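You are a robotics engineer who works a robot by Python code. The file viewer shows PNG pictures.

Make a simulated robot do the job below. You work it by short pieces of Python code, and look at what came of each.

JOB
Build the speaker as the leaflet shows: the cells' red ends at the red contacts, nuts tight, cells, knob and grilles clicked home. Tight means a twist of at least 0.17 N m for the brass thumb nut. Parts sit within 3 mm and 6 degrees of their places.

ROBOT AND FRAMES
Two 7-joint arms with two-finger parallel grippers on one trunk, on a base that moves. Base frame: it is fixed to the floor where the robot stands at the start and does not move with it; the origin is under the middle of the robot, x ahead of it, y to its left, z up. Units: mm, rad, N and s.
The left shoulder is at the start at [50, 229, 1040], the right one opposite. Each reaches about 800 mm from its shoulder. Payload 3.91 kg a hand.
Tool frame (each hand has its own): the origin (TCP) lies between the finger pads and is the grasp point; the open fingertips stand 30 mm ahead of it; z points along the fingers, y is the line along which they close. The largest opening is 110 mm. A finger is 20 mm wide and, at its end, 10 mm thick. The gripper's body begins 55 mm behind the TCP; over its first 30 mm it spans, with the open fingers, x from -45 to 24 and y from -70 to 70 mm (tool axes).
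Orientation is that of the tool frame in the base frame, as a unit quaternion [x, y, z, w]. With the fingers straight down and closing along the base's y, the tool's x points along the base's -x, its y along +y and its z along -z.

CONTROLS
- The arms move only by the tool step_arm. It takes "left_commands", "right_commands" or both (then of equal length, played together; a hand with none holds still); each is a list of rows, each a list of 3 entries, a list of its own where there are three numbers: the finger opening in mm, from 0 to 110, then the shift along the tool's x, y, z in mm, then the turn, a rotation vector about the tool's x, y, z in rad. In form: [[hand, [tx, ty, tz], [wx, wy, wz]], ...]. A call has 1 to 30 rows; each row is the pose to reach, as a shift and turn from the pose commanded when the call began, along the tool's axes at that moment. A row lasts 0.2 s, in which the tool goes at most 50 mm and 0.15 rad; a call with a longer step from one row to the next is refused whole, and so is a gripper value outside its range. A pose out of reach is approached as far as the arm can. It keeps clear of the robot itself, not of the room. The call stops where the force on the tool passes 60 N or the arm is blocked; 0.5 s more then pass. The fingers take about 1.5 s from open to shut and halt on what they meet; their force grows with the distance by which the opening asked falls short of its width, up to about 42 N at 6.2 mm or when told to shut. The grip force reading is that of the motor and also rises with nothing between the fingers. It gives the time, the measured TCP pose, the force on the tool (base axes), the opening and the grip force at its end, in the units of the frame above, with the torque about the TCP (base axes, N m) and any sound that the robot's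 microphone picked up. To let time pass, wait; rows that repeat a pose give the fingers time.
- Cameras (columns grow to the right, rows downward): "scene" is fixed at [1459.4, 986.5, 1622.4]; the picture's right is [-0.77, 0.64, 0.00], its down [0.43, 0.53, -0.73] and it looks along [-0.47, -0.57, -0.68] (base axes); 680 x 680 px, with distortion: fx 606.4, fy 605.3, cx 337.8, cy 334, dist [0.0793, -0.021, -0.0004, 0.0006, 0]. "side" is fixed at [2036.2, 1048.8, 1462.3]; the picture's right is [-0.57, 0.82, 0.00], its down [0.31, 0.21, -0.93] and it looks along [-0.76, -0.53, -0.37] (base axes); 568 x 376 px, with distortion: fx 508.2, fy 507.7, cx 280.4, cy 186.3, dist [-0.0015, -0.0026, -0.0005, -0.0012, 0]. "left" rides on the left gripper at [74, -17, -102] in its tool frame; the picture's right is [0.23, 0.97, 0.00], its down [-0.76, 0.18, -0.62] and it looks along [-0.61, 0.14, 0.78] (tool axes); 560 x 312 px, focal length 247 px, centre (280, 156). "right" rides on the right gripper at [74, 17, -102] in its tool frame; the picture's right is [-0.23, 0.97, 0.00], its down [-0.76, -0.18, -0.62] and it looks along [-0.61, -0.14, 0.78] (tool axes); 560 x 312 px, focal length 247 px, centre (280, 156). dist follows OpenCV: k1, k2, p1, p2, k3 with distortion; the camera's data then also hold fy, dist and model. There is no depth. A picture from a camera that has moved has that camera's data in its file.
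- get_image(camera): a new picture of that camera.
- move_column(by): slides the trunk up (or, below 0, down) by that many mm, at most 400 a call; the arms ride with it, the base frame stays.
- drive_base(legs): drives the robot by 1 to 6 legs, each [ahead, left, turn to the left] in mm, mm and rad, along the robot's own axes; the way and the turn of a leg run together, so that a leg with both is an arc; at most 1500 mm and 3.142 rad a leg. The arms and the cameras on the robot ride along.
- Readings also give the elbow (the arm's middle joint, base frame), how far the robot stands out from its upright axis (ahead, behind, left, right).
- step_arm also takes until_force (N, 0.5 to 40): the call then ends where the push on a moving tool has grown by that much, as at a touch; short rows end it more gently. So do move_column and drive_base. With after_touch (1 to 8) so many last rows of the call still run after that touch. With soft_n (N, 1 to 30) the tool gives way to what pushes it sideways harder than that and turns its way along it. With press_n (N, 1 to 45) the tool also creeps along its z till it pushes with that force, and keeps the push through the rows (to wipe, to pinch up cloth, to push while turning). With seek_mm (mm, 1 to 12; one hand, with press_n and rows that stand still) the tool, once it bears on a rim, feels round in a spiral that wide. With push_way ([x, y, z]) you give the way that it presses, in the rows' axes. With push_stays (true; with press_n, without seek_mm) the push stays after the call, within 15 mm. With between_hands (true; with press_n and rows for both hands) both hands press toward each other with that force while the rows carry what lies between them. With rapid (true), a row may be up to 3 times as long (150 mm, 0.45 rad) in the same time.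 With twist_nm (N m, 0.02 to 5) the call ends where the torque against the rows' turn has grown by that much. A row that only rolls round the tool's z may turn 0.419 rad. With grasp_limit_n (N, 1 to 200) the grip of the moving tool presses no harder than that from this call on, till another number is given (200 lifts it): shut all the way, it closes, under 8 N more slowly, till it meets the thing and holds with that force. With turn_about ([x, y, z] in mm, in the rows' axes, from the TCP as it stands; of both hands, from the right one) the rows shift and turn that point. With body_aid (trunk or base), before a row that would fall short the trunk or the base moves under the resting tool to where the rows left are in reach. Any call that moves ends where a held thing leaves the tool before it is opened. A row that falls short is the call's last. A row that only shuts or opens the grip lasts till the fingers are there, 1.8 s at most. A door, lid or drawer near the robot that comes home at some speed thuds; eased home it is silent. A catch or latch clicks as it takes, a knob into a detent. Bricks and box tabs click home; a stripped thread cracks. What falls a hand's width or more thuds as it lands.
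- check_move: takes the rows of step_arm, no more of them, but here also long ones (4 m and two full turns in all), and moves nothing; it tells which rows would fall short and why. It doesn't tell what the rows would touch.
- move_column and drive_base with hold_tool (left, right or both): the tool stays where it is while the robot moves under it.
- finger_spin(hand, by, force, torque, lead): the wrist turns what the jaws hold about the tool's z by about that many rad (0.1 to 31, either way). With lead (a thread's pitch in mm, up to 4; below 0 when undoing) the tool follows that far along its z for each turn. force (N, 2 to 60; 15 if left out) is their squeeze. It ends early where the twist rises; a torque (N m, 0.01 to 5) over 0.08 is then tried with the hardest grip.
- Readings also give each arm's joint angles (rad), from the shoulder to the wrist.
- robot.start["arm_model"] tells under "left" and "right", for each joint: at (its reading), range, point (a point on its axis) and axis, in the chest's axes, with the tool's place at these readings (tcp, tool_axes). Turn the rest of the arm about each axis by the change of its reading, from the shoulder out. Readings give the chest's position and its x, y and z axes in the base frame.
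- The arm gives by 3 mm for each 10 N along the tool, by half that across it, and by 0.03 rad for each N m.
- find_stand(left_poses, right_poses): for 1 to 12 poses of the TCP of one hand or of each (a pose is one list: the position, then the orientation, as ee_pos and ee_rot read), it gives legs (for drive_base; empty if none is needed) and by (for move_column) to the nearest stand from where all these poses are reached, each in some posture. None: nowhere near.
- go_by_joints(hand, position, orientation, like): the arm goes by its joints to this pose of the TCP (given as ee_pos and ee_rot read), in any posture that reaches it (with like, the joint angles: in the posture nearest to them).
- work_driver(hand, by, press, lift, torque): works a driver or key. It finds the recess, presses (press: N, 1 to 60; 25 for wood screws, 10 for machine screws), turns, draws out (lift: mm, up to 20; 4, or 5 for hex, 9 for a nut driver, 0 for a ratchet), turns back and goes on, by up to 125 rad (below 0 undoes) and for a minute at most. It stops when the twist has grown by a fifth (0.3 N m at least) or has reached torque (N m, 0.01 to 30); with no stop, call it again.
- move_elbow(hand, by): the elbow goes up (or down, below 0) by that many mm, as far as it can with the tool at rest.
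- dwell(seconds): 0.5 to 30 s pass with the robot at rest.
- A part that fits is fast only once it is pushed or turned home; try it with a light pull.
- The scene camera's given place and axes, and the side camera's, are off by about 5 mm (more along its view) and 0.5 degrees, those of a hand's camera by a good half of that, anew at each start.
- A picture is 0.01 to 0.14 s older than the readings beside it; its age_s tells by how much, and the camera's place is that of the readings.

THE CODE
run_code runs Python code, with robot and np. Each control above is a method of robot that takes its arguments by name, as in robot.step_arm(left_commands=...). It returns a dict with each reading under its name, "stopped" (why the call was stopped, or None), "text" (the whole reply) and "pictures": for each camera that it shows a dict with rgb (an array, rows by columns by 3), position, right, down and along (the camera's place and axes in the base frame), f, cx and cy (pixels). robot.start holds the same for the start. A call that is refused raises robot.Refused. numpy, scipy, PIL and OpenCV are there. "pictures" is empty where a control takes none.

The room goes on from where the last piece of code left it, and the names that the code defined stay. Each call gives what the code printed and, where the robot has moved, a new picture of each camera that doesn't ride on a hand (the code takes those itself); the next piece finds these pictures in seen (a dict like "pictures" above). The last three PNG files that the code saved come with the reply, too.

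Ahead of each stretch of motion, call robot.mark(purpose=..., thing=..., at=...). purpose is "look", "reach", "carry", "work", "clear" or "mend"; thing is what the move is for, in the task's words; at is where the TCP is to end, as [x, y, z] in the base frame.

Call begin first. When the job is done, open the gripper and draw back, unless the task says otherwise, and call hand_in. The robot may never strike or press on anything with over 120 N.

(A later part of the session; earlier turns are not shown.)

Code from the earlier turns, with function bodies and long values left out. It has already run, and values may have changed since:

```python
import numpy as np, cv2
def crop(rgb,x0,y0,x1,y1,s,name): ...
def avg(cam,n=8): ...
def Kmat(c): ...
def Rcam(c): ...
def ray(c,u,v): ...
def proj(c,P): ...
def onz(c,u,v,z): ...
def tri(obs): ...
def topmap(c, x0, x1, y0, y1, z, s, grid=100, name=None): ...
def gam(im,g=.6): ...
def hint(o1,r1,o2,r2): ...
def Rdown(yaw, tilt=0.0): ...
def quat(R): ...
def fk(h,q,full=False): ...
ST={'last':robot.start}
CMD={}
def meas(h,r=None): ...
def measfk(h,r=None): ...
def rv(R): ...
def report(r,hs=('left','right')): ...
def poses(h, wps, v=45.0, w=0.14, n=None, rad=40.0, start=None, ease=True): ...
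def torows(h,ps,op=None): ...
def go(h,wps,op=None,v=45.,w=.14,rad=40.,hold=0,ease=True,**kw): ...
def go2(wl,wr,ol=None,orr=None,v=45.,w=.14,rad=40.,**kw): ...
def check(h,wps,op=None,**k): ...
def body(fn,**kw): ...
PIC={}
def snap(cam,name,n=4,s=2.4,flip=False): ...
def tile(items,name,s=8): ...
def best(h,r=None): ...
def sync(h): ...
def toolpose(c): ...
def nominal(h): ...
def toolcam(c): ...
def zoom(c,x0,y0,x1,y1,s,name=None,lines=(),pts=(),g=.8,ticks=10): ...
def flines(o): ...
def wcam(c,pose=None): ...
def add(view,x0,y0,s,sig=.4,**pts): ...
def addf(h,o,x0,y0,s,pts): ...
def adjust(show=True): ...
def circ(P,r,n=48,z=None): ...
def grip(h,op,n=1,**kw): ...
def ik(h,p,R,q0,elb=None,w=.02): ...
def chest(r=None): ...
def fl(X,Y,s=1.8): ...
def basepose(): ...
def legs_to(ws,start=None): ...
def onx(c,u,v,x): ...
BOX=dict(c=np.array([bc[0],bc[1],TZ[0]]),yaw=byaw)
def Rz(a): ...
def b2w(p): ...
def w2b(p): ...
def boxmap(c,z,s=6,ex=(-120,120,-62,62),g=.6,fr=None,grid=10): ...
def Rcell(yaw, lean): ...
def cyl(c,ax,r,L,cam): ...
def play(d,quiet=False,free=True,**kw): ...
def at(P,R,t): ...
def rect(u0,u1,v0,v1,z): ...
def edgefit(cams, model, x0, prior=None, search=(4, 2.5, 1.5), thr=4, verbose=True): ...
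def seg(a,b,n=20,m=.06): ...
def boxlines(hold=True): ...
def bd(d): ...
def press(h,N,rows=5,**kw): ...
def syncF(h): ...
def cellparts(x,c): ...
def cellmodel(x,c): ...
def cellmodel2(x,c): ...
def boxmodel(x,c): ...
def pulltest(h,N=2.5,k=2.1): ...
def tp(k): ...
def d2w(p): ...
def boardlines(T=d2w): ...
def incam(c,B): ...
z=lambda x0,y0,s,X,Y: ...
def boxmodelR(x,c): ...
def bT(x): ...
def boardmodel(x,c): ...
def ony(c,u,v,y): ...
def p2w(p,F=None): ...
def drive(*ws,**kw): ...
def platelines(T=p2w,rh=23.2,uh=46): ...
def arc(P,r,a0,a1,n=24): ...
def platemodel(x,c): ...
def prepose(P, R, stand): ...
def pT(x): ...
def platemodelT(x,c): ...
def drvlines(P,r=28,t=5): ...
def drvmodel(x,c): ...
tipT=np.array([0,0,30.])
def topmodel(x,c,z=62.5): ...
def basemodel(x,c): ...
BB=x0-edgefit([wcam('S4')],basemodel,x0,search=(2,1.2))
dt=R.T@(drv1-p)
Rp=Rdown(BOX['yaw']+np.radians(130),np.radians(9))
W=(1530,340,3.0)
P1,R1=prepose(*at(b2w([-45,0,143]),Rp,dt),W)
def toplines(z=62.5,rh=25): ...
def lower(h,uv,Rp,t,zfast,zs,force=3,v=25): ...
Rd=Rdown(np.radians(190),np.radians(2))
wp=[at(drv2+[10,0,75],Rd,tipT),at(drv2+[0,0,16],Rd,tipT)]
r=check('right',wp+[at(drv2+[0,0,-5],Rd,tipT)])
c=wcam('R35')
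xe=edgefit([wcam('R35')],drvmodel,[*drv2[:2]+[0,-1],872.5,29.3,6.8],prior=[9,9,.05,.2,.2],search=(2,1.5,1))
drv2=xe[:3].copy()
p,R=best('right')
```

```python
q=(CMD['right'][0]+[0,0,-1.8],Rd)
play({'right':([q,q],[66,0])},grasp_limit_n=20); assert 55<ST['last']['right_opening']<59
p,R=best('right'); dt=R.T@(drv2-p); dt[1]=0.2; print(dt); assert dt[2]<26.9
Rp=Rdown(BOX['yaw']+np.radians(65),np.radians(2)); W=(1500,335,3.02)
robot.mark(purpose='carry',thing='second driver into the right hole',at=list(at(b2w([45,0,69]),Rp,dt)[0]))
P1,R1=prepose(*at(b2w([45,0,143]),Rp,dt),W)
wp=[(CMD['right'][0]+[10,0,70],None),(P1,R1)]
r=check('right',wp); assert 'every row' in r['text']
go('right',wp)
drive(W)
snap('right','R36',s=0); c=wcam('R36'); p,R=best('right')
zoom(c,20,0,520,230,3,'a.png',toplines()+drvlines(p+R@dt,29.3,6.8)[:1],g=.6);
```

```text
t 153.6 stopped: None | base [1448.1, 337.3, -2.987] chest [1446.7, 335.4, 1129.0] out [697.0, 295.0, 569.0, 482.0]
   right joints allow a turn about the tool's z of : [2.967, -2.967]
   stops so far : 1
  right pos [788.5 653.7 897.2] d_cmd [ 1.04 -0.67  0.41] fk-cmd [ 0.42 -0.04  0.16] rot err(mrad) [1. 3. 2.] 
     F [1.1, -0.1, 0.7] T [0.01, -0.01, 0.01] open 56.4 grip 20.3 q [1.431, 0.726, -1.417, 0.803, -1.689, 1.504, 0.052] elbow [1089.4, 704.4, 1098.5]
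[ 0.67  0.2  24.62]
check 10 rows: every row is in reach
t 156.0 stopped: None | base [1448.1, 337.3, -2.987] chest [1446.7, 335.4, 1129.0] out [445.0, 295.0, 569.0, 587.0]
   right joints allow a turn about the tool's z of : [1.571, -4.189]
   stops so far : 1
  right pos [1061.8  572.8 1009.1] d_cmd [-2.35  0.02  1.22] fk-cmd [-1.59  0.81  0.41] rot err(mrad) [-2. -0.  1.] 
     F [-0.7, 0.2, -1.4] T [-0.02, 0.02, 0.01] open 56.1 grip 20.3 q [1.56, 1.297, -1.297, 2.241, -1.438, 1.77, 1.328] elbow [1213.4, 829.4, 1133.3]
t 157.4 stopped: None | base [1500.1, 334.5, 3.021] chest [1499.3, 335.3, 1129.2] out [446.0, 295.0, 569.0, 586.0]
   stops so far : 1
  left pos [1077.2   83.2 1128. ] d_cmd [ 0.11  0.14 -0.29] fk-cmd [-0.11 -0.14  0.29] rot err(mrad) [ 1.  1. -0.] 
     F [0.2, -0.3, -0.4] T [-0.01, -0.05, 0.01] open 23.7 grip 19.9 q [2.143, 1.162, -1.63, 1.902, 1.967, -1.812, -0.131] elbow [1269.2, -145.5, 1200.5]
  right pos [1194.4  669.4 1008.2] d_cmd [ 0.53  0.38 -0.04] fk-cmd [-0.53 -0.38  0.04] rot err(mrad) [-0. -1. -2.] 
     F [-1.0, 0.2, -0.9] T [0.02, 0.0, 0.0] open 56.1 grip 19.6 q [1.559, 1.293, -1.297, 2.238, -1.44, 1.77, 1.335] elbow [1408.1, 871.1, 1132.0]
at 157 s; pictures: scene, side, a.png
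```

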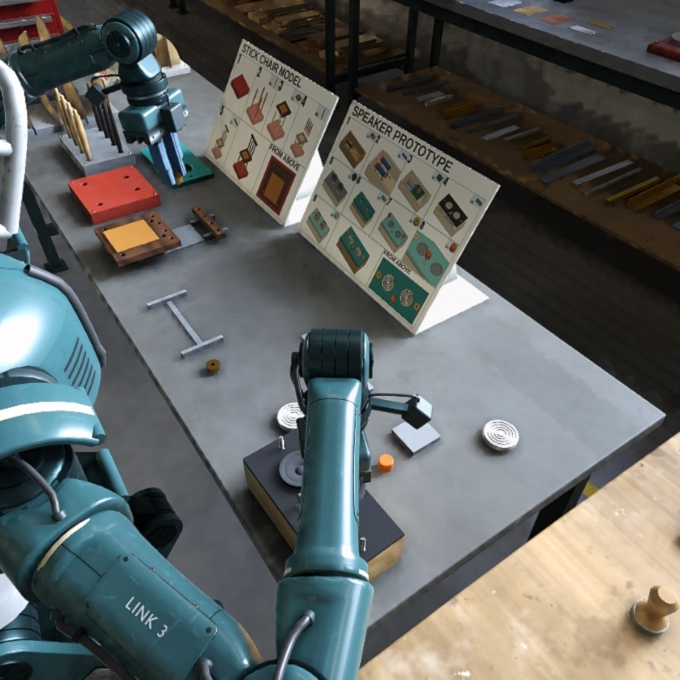

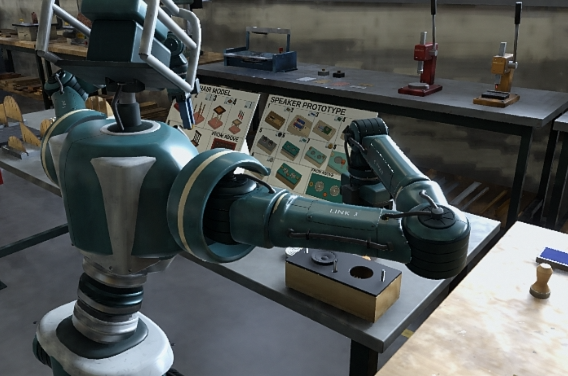

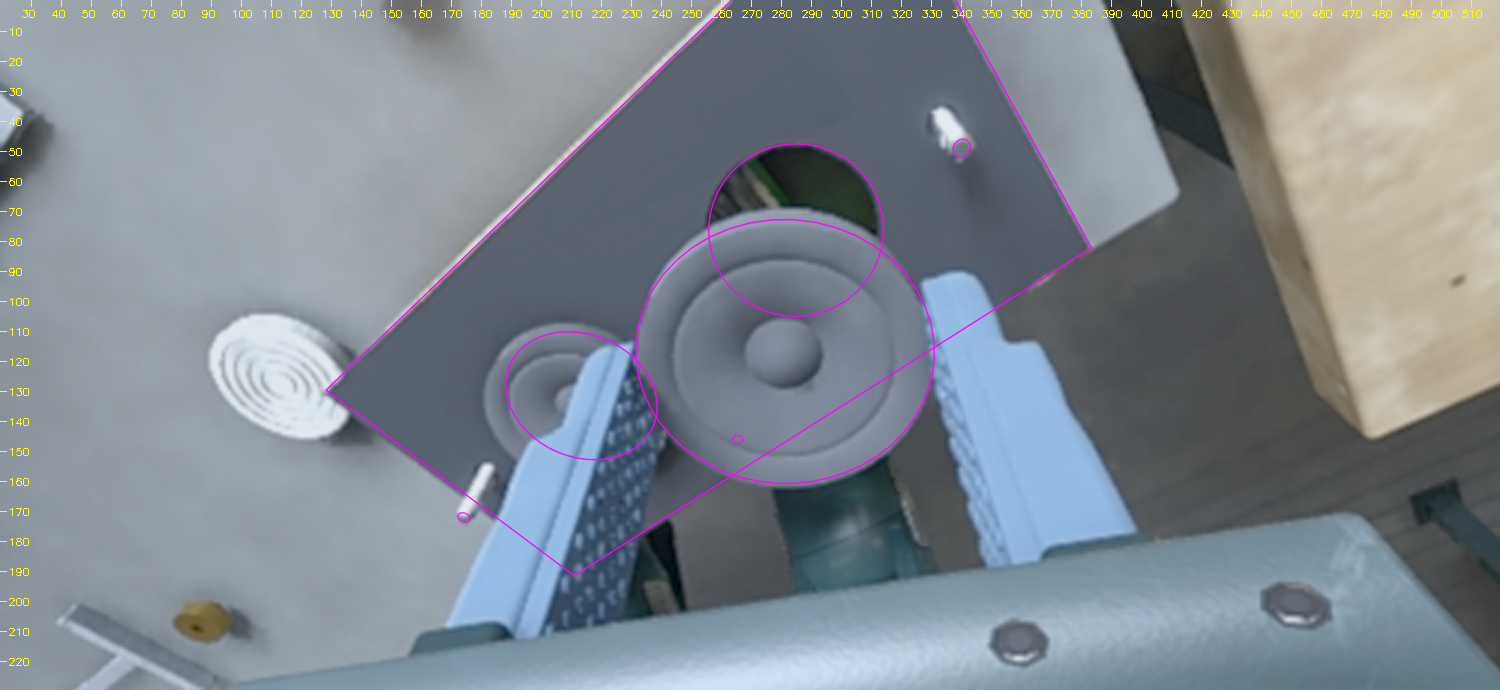

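```python
dt[0]=0.3
e=lower('right',[44.8,.3],Rp,dt,84,[80,76,73,70.5,68.5,66.5,64.5,63])
snap('right','R37',s=0); c=wcam('R37'); p,R=best('right')
zoom(c,20,0,520,230,3,'a.png',toplines()+drvlines(p+R@dt,29.3,6.8)[:1],g=.6);
zoom(wcam('S6'),125,125,230,205,12,'b.png');
zoom(wcam('SD'),95,135,185,180,14,'c.png');
```

```text
above [44.34 -0.78 82.74]
t 160.3 stopped: stopped in row 6 (right hand): the force on the tool changed by as much as was asked; the commanded pose now lies on the row's line, as far along as the tool got | base [1500.3, 334.5, 3.021] chest [1500.0, 336.0, 1129.6] out [445.0, 295.0, 569.0, 589.0]
   right joints allow a turn about the tool's z of : [1.571, -4.189]
   stops so far : 1
   stopped in row 6 (right hand) : the force on the tool changed by as much as was asked; the commanded pose now lies on the row's line, as far along as the tool got
  right pos [1197.4  669.3  936.8] d_cmd [0.6  0.59 8.91] fk-cmd [0.61 1.11 8.41] rot err(mrad) [ 4.  3. -0.] 
     F [0.4, 0.4, -0.5] T [0.01, -0.04, 0.02] open 56.1 grip 20.5 q [1.391, 1.33, -1.388, 2.285, -1.637, 1.595, 1.332] elbow [1421.3, 874.0, 1116.3]
at [45.86  0.08 71.67]
at 160 s; pictures: scene, side, a.png, b.png, c.png
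```

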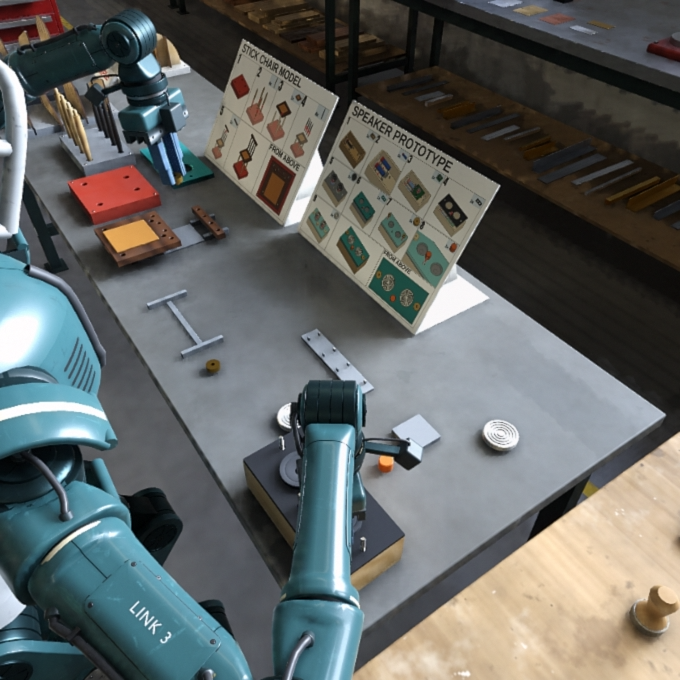

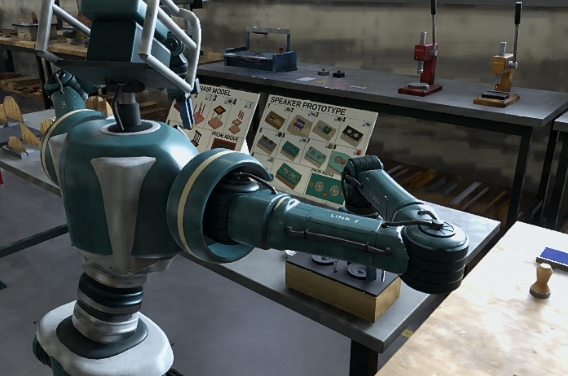

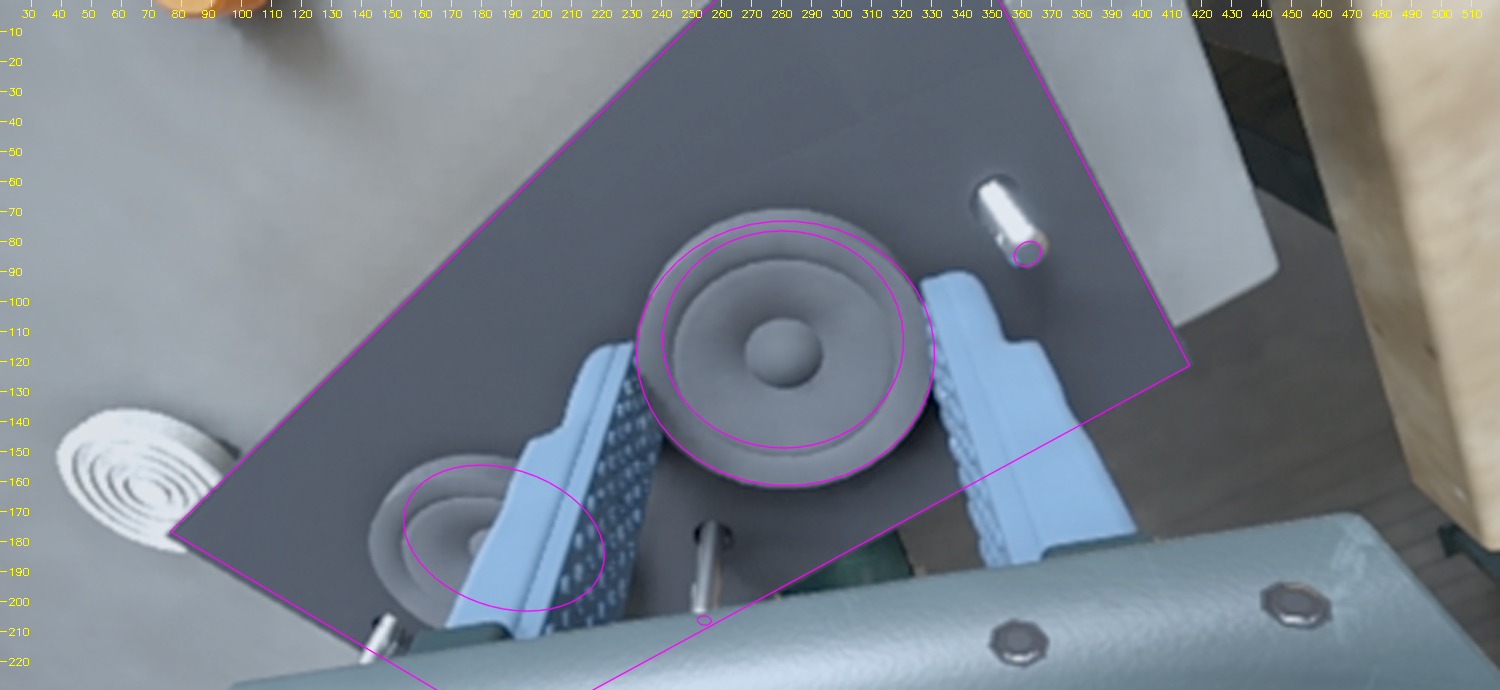

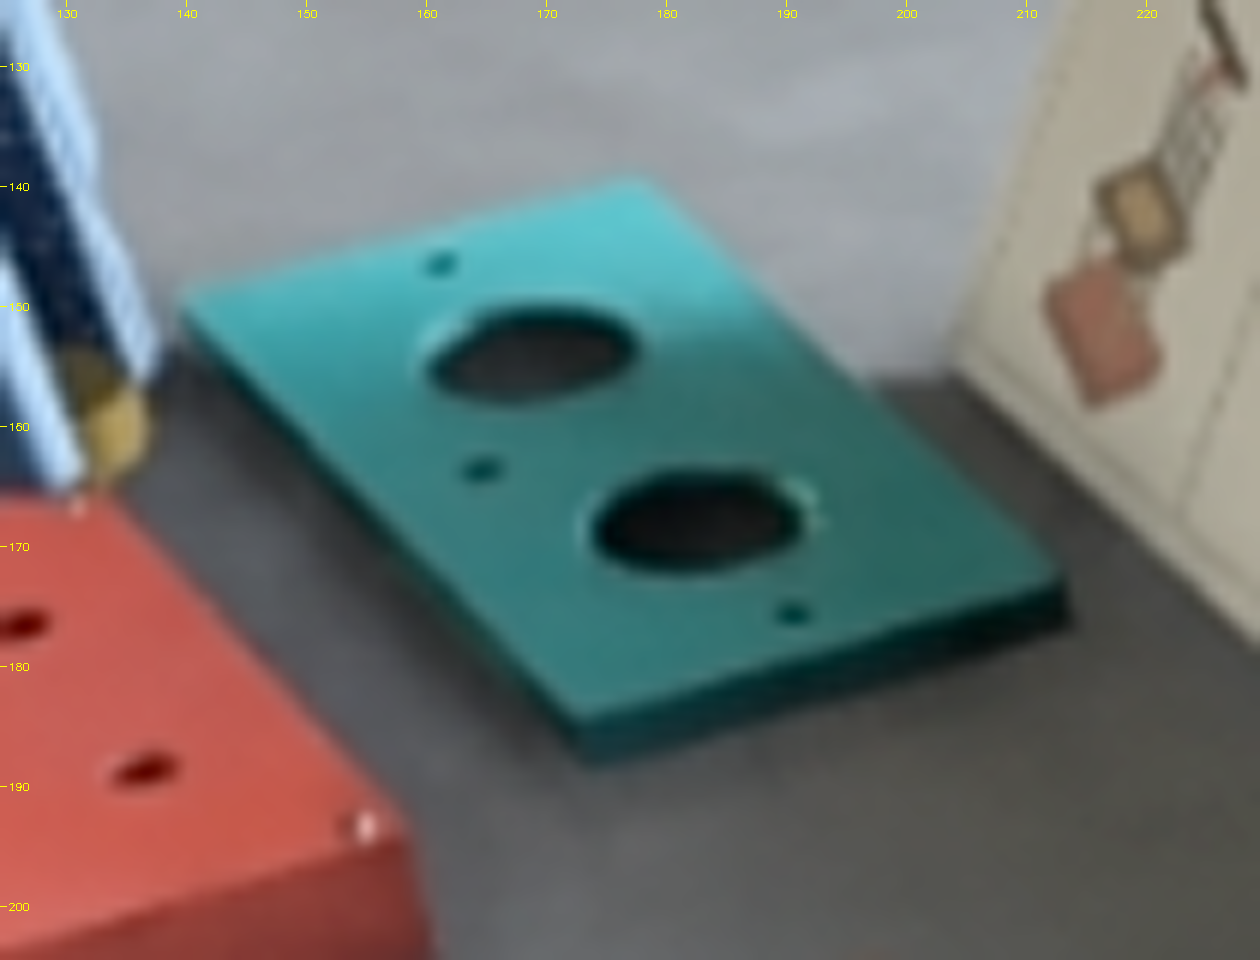

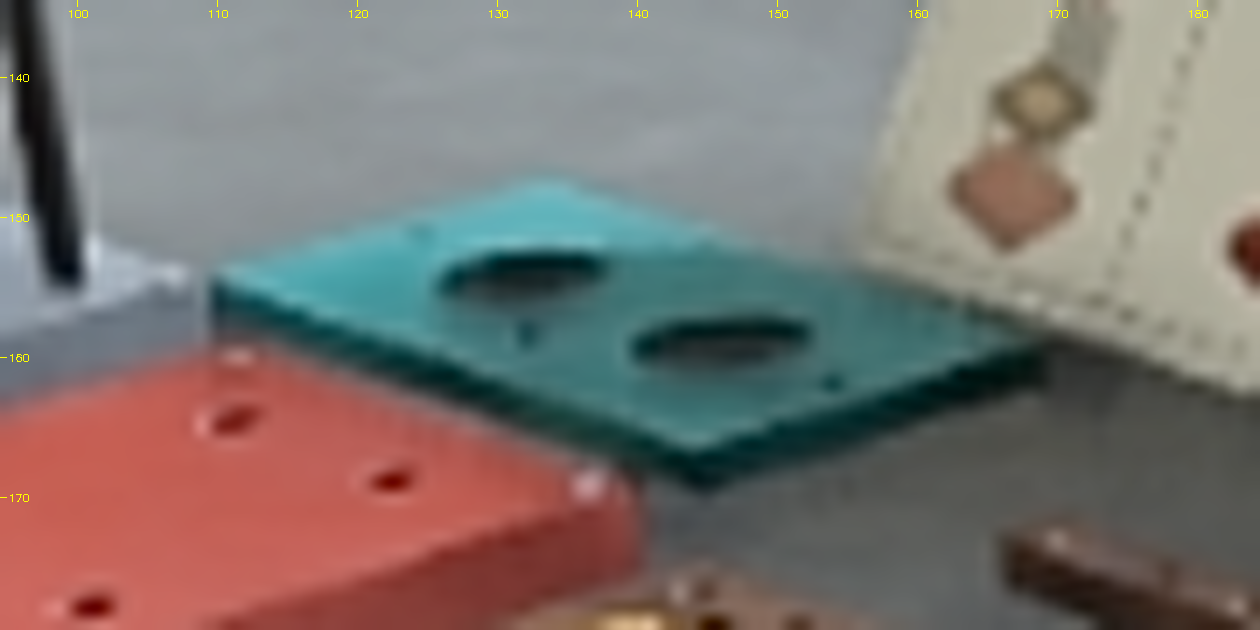

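```python
p,R=CMD['right']
robot.mark(purpose='clear',thing='second driver',at=list(p+[-80,-150,70]))
grip('right',65)
go('right',[(p+[0,0,50],None),(p+[-80,-150,70],Rdown(np.radians(165)))],rad=22)
snap('right','R38',s=0); snap('scene','S7',s=0)
zoom(wcam('R38'),60,0,560,230,3,'a.png',[b2w(circ([u,0,69.5],29.3)) for u in(-45,45)],g=.6);
s=wcam('S6'); d=wcam('SD')
for a,b in [((580,722),(698,452)),((1064,570),(1050,340)),((640,174),(548,178)),((178,298),(210,276))]:
    print(tri([(s,*z(125,125,12,*a)),(d,*z(95,135,14,*b))]),onz(s,*z(125,125,12,*a),852))
print([onz(s,*z(125,125,12,*a),852) for a in[(441,264),(792,614),(482,470)]],onz(s,*z(125,125,12,588,770),840))
print('rod',tri([(wcam('SC'),303/4-.5,440/4-.5),(d,302/4-.5,503/4-.5)]),tri([(wcam('SC'),433/4-.5,413/4-.5),(d,381/4-.5,489/4-.5)]))
```

```text
t 160.9 stopped: None | base [1500.3, 334.5, 3.021] chest [1500.0, 336.0, 1129.6] out [445.0, 295.0, 569.0, 589.0]
   left_mean force : [0.0, 0.0, -0.5]
   right_mean force : [-0.01, -0.04, 0.26]
   right joints allow a turn about the tool's z of : [1.571, -4.189]
   stops so far : 1
  right pos [1197.   669.6  936.8] d_cmd [-0.4   0.04  0.25] fk-cmd [-0.    0.66 -0.85] rot err(mrad) [ 1. -1.  1.] 
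     F [0.9, 0.3, 0.0] T [0.01, -0.03, -0.01] open 65.2 grip 0.1 q [1.389, 1.33, -1.388, 2.283, -1.637, 1.595, 1.332] elbow [1421.3, 874.0, 1116.3]
t 162.7 stopped: None | base [1500.3, 334.5, 3.021] chest [1499.9, 335.9, 1129.3] out [502.0, 295.0, 569.0, 477.0]
   right joints allow a turn about the tool's z of : [1.571, -4.363]
   stops so far : 1
  right pos [1115.9  519.1 1006.1] d_cmd [-1.5  -0.46 -0.45] fk-cmd [-1.95  1.02  0.97] rot err(mrad) [-7. -5.  1.] 
     F [-0.8, 0.2, -0.4] T [0.03, -0.03, 0.02] open 65.2 grip 0.1 q [1.566, 0.698, -1.339, 1.965, -1.48, 1.78, 1.419] elbow [1249.4, 780.6, 1130.1]
(array([ 907.5, -321.2,  847.9]), [0.9, 0.9]) [ 910.18 -315.9   852.  ]
(array([ 799.6, -307.1,  851. ]), [2.1, 2.1]) [ 799.65 -309.41  852.  ]
(array([ 776.7, -531.2,  849. ]), [0.7, 0.7]) [ 779.06 -526.61  852.  ]
(array([ 886.8, -539.7,  848.6]), [0.9, 0.9]) [ 889.   -534.85  852.  ]
[array([ 835.71, -514.38,  852.  ]), array([ 853.92, -328.36,  852.  ]), array([ 874.45, -423.59,  852.  ])] [ 909.8 -317.9  840. ]
rod (array([1021.9, -524.2,  995.3]), [0.6, 0.6]) (array([ 941.7, -524.1,  991. ]), [1.4, 1.4])
at 163 s; pictures: scene, side, a.png
```

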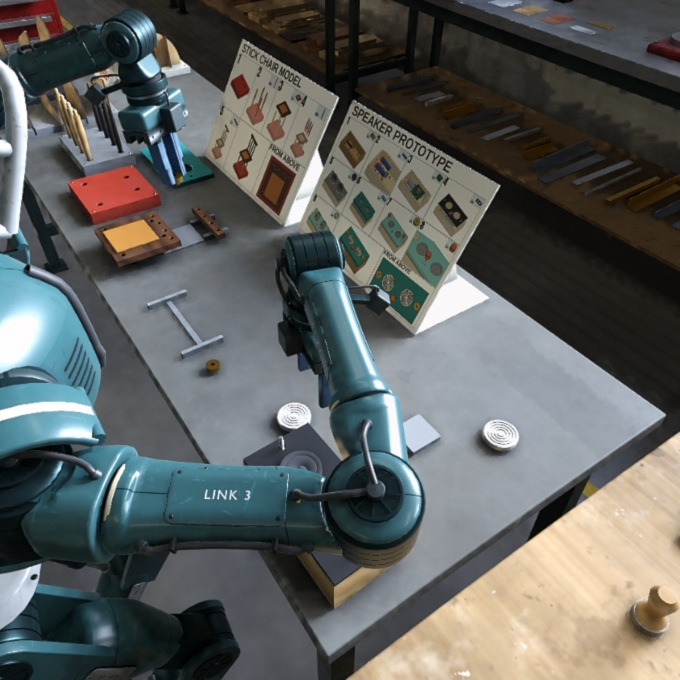

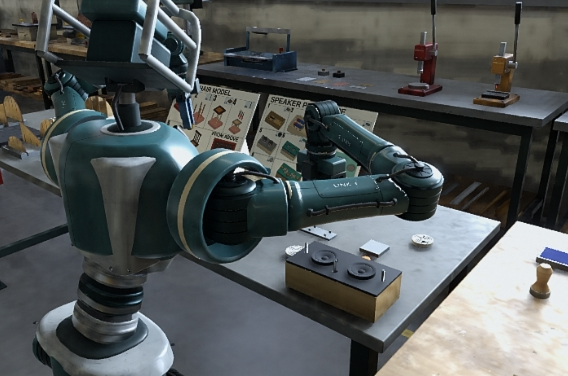

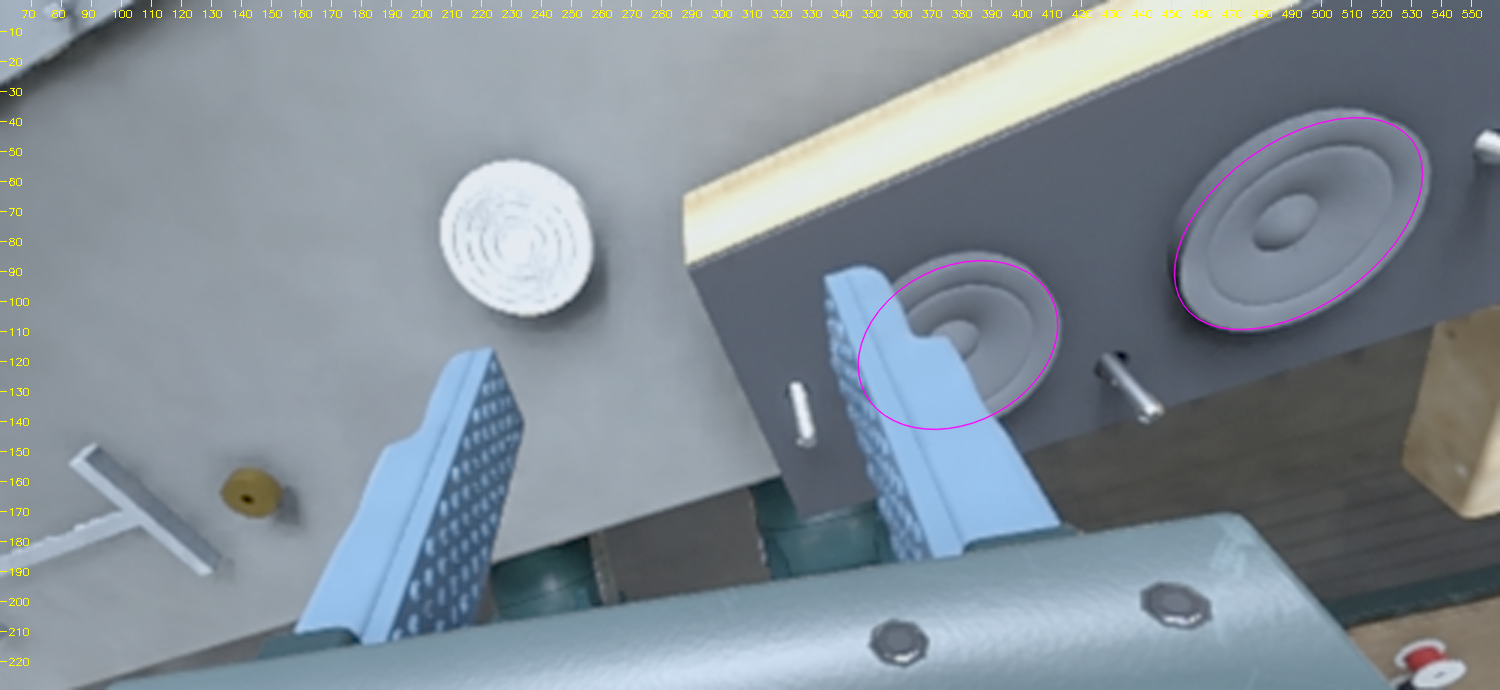

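```python
LD=dict(c=np.array([844,-422.5,851.]),yaw=np.radians(84.4))
robot.mark(purpose='reach',thing='teal lid, by the web between its holes',at=list(p2w([0,0,26],LD)))
drive((1415,-425,3.17))
snap('right','R39',s=2.4); snap('left','L11',s=2.4)
Rq=Rdown(LD['yaw']+np.pi/2)
check('right',[(p2w([0,0,115],LD),Rq),(p2w([0,0,24],LD),Rq)])
```

```text
t 169.9 stopped: None | base [1418.5, -424.4, -3.114] chest [1416.6, -422.5, 1128.8] out [501.0, 295.0, 569.0, 479.0]
   stops so far : 1
  left pos [1033.9 -734.1 1129.4] d_cmd [-0.75 -0.1   0.36] fk-cmd [ 0.75  0.1  -0.36] rot err(mrad) [ 1.  1. -1.] 
     F [0.4, 0.7, -0.1] T [-0.04, 0.0, -0.04] open 23.7 grip 20.1 q [2.143, 1.162, -1.63, 1.901, 1.967, -1.812, -0.131] elbow [1261.7, -932.4, 1203.6]
  right pos [1009.9 -296.6 1006.4] d_cmd [ 0.45 -0.67 -0.21] fk-cmd [-0.45  0.67  0.21] rot err(mrad) [2. 0. 0.] 
     F [-0.2, 0.2, -0.3] T [-0.01, 0.01, 0.0] open 65.2 grip 0.0 q [1.564, 0.702, -1.337, 1.967, -1.482, 1.778, 1.419] elbow [1106.0, -19.7, 1131.1]
check 9 rows: every row is in reach
at 170 s; pictures: scene, side, R39.png, L11.png
```

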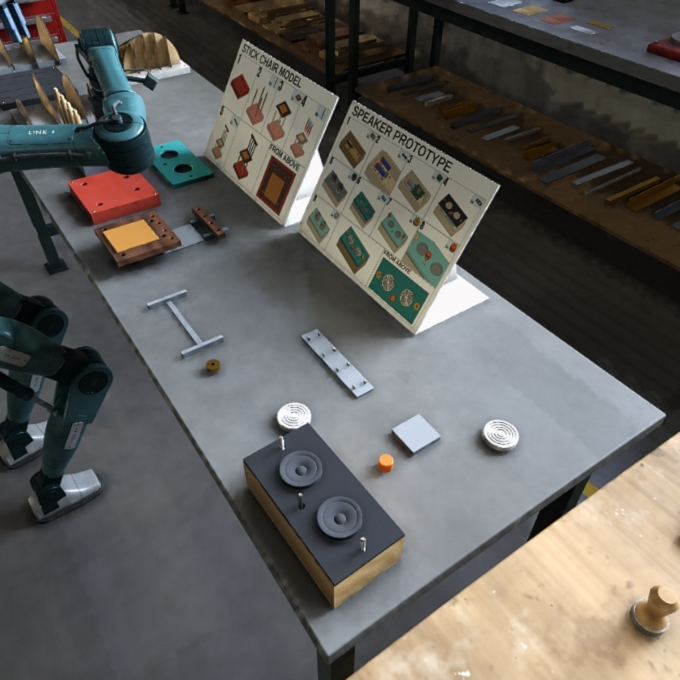

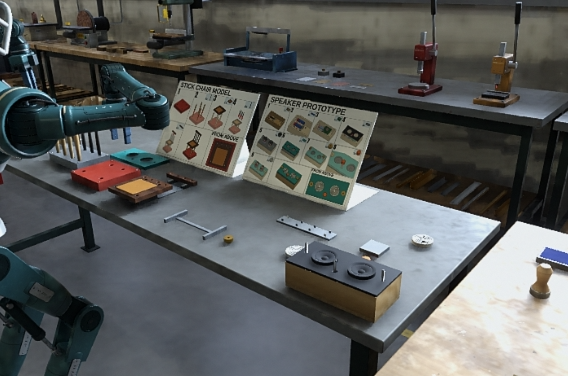

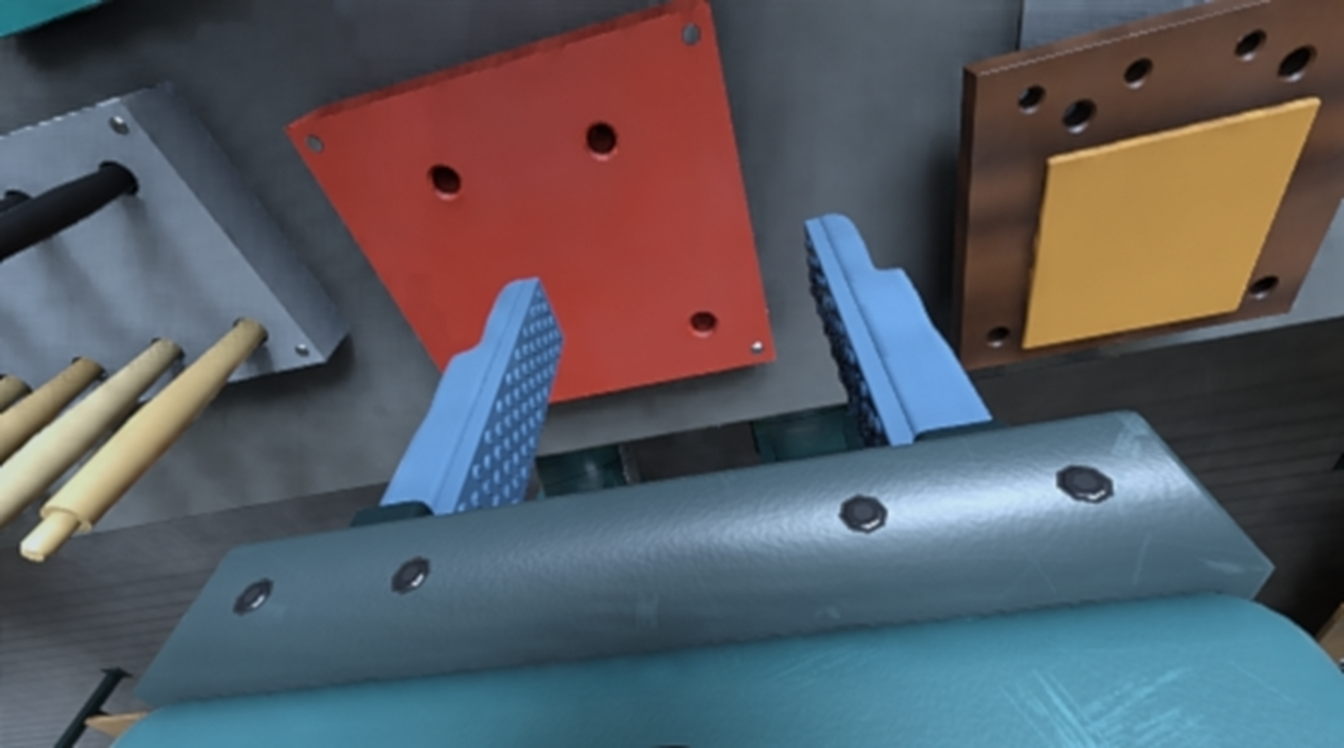

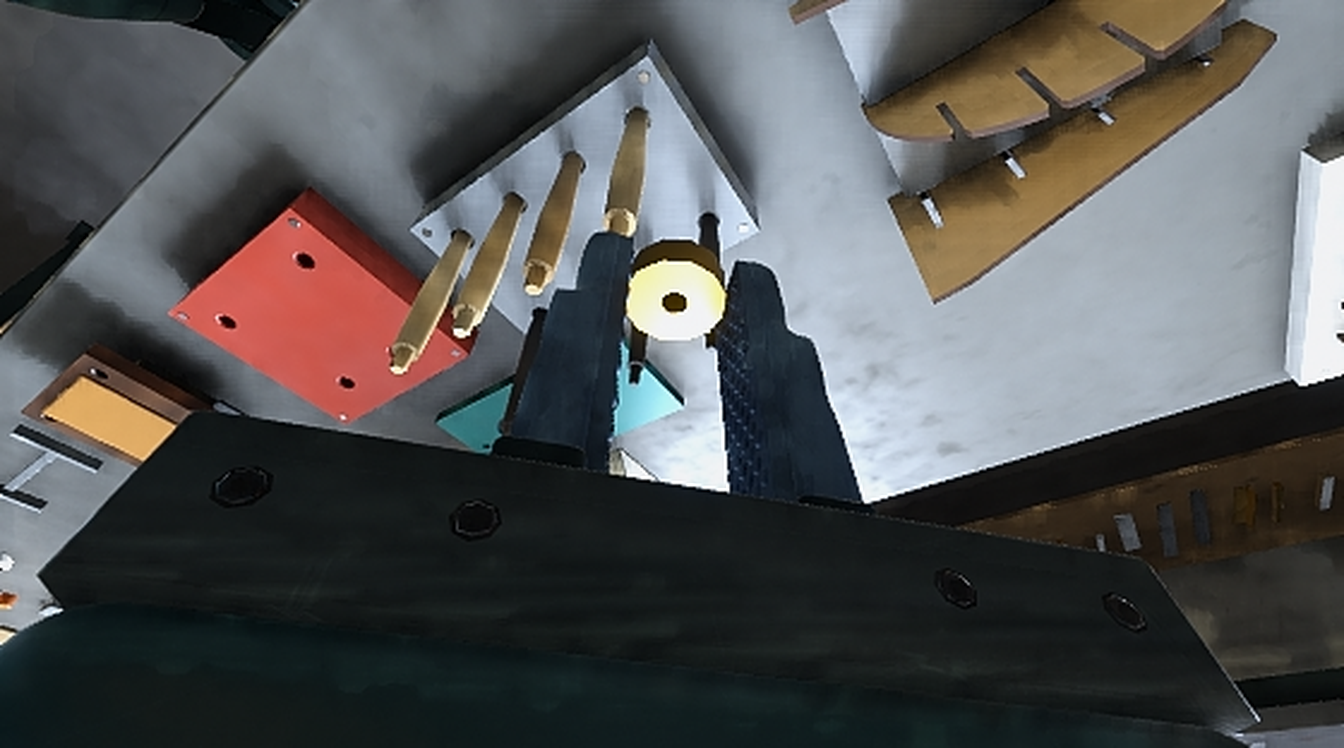

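```python
snap('scene','S8',s=0,n=8); snap('side','D8',s=0,n=8)
go('right',[(p2w([0,0,115],LD),Rq),(p2w([0,0,46],LD),Rq)],op=72,hold=1)
snap('right','R40',s=0); c=wcam('R40')
def lidlines(T,rh=24): return [T(l) for l in [rect(-110,110,-55,55,0),circ([45,0,0],rh),circ([-45,0,0],rh),circ([94,0,0],4.6),circ([-94,0,0],4.6),circ([0,-30,0],4.6)]]
zoom(c,60,0,520,200,3.3,'a.png',lidlines(lambda l:p2w(l,LD)),g=.7);
zoom(c,160,30,410,170,6,'b.png',g=.6);
```

```text
t 171.8 stopped: None | base [1418.5, -424.5, -3.114] chest [1416.5, -423.0, 1128.8] out [670.0, 295.0, 569.0, 295.0]
   right joints allow a turn about the tool's z of : [2.094, -3.84]
   stops so far : 1
  right pos [ 844.3 -423.5  894.5] d_cmd [ 0.3 -1.  -2.5] fk-cmd [ 0.68 -1.93 -1.02] rot err(mrad) [-4. -4. -0.] 
     F [0.1, -1.0, -0.1] T [0.0, -0.01, 0.0] open 72.2 grip 0.1 q [1.452, 0.059, -1.491, 0.909, -1.703, 1.553, 0.972] elbow [1052.5, -205.9, 1095.7]
at 172 s; pictures: scene, side, a.png, b.png
```

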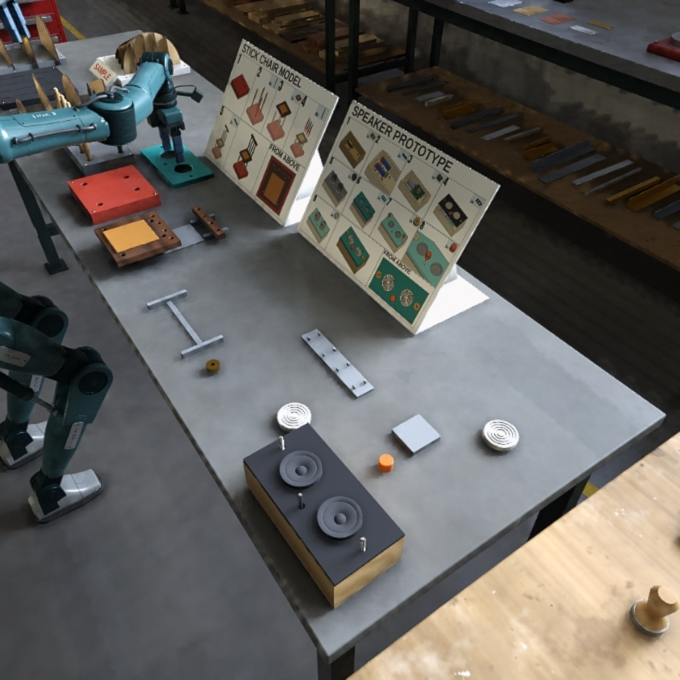

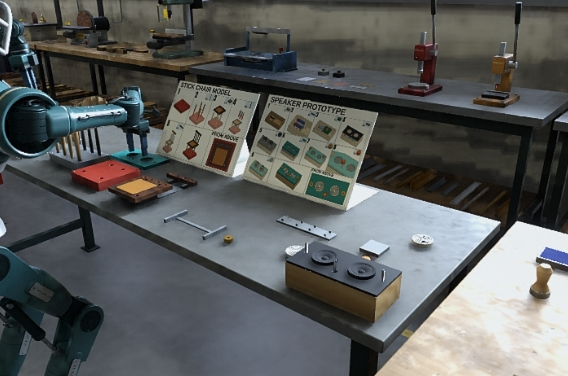

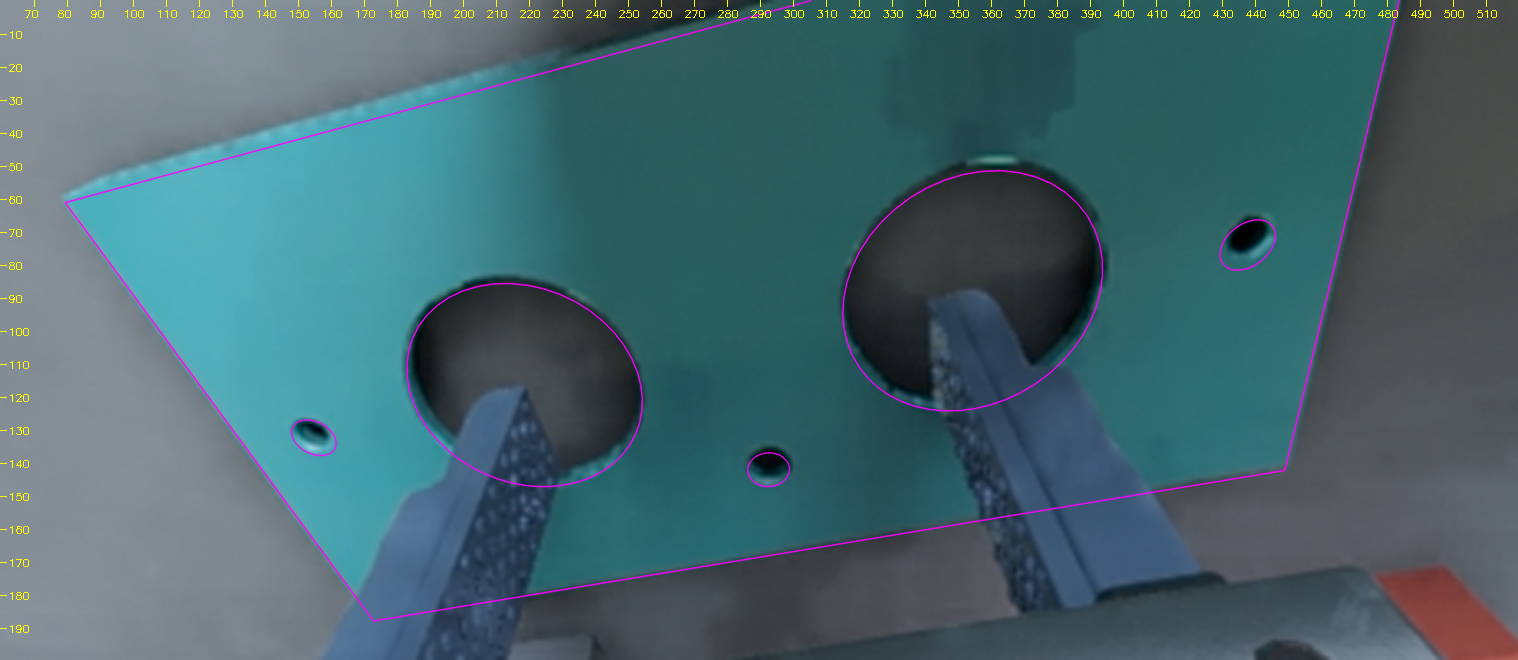

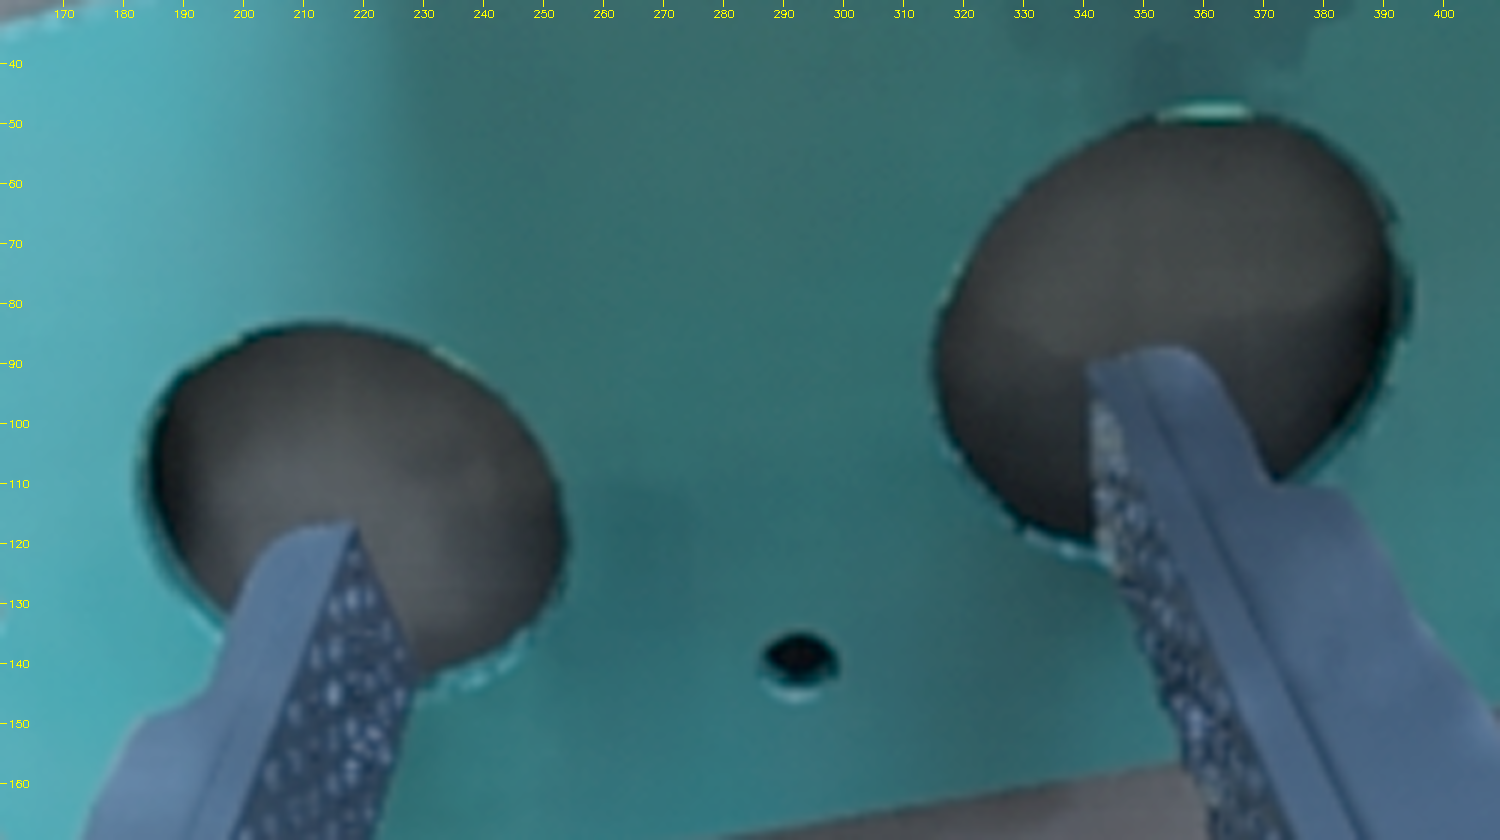

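```python
def lidmodel(x,c):
    T=lambda P:np.array(P,float)@Rz(x[3]/100).T+x[:3]; rh=x[4]
    return [T(l) for l in [arc([45,0,0],rh,60,190),arc([-45,0,0],rh,-10,110),seg([110,-55,0],[110,30,0]),seg([-110,-40,0],[-110,50,0]),seg([-25,-55,0],[40,-55,0]),seg([88,-55,0],[110,-55,0],6)]]
xp=edgefit([c],lidmodel,[843,-422.5,851,LD['yaw']*100,24],prior=[9,9,9,9,2],search=(2.5,1.5,1))
xq=edgefit([c],lidmodel,[843,-422.5,851,LD['yaw']*100,24],prior=[9,9,.05,9,2],search=(2.5,1.5,1))
LD=dict(c=xq[:3].copy(),yaw=xq[3]/100); Rq=Rdown(LD['yaw']+np.pi/2)
go('right',[(p2w([0,0,25],LD),Rq)],op=58,v=7,hold=1)
p,R=best('right'); lt=R.T@(LD['c']-p); print('lid top in tool',lt)
if 23.5<lt[2]<26.3:
    grip('right',0,grasp_limit_n=30)
snap('right','R41',s=0); zoom(PIC['R41'],40,0,560,210,2.9,'a.png',g=.7);
```

```text
edgefit [ 842.78 -422.16  851.32  147.63   24.31] n [112] med 0.14
edgefit [ 842.78 -422.17  851.31  147.62   24.31] n [112] med 0.14
t 173.4 stopped: None | base [1418.5, -424.5, -3.114] chest [1416.6, -422.9, 1128.8] out [671.0, 295.0, 569.0, 295.0]
   right joints allow a turn about the tool's z of : [2.094, -3.84]
   stops so far : 1
  right pos [ 842.1 -422.1  877. ] d_cmd [-0.68  0.07  0.69] fk-cmd [0.4  1.35 0.44] rot err(mrad) [0. 2. 3.] 
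     F [0.6, -0.3, 0.5] T [0.01, 0.0, 0.03] open 57.5 grip 0.1 q [1.424, 0.058, -1.508, 0.895, -1.721, 1.522, 0.958] elbow [1054.6, -206.7, 1082.5]
lid top in tool [-0.24 -0.71 25.56]
t 174.9 stopped: None | base [1418.5, -424.5, -3.114] chest [1416.6, -423.0, 1128.8] out [671.0, 295.0, 569.0, 295.0]
   left_mean force : [-0.04, -0.01, -0.25]
   right_mean force : [0.0, -0.09, 0.07]
   right joints allow a turn about the tool's z of : [2.094, -3.84]
   stops so far : 1
  right pos [ 842.1 -422.3  876.9] d_cmd [-0.59 -0.57  0.24] fk-cmd [0.24 0.52 0.09] rot err(mrad) [-1.  1. -1.] 
     F [-0.2, 0.3, -0.4] T [-0.04, 0.07, -0.02] open 41.5 grip 25.4 q [1.424, 0.058, -1.508, 0.895, -1.721, 1.52, 0.958] elbow [1054.6, -206.7, 1082.5]
at 175 s; pictures: scene, side, a.png
```

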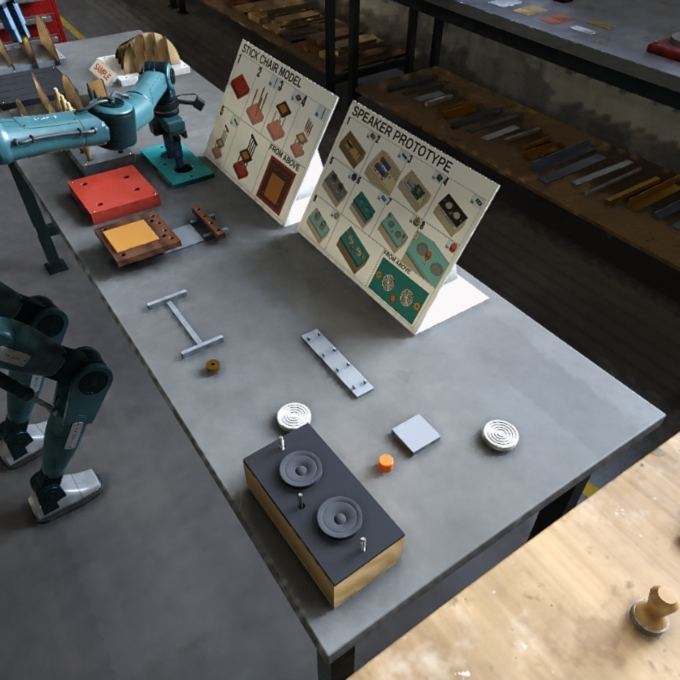

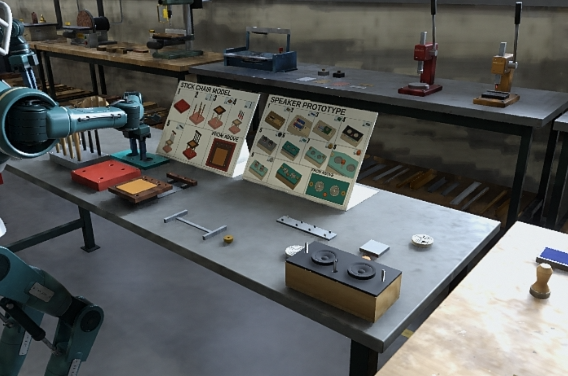

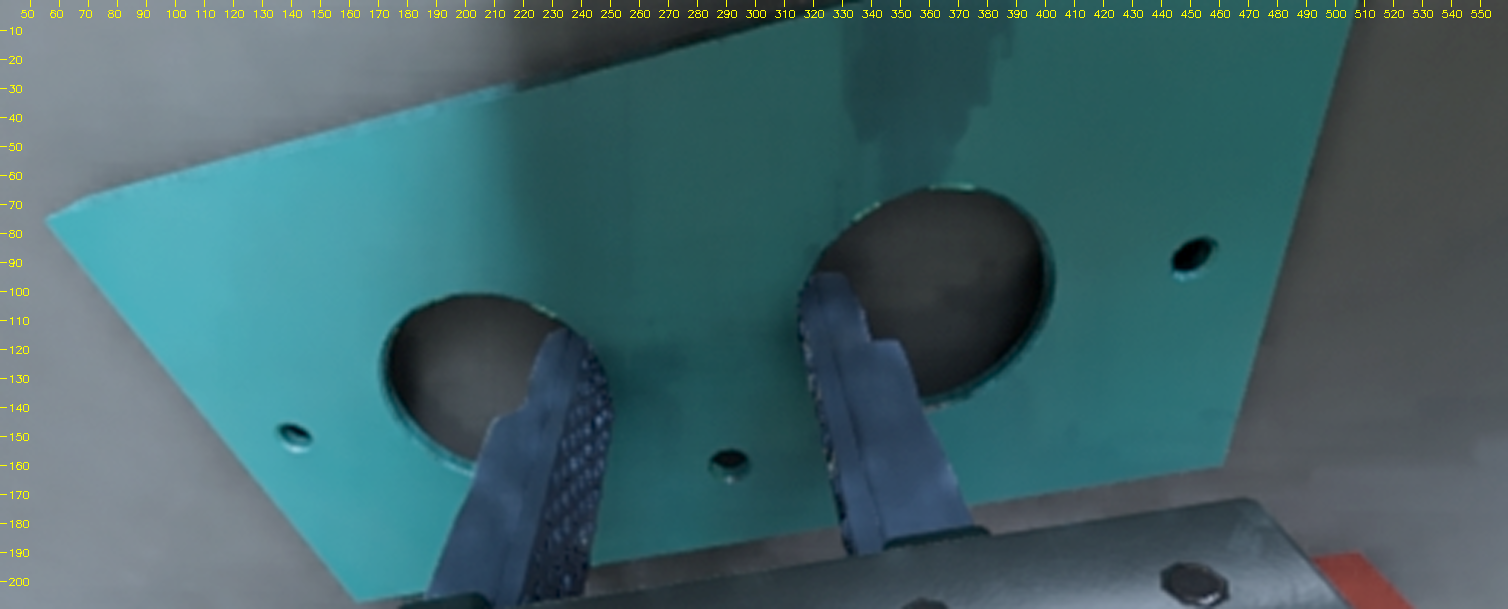

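```python
x0=np.array([*BOX['c'][:2],BOX['yaw']*100]); print('box moved',edgefit([wcam('S8')],basemodel,x0,search=(2,1.2))+BB-x0)
W=(1530,350,2.95); Rp=Rdown(BOX['yaw']+np.pi/2)
robot.mark(purpose='carry',thing='teal lid onto the box',at=list(b2w([0,0,99])))
P1,R1=prepose(b2w([0,0,156]),Rp,W); p,R=CMD['right']
wp=[(p+[0,0,30],None),(p+[30,90,105],None),(P1,R1)]
r=check('right',wp); assert 'every row' in r['text']
go('right',wp,v=32)
snap('right','R42',s=0); zoom(PIC['R42'],40,0,560,210,2.9,'a.png',g=.7);
```

```text
edgefit [1194.04  625.37  150.94] n [63] med 0.09
box moved [-0.08 -0.02 -0.05]
check 10 rows: every row is in reach
t 177.9 stopped: None | base [1418.6, -424.5, -3.114] chest [1416.6, -422.9, 1128.8] out [485.0, 295.0, 569.0, 532.0]
   right joints allow a turn about the tool's z of : [1.92, -4.014]
   stops so far : 1
  right pos [1027.6 -228.6  997.9] d_cmd [-0.76 -0.13  1.6 ] fk-cmd [-0.7   0.29 -0.05] rot err(mrad) [ 0. -2.  3.] 
     F [0.8, 0.1, -1.6] T [0.0, 0.01, 0.02] open 41.5 grip 24.7 q [1.532, 0.939, -1.325, 2.096, -1.48, 1.768, 1.033] elbow [1151.1, 38.9, 1126.5]
at 178 s; pictures: scene, side, a.png
```

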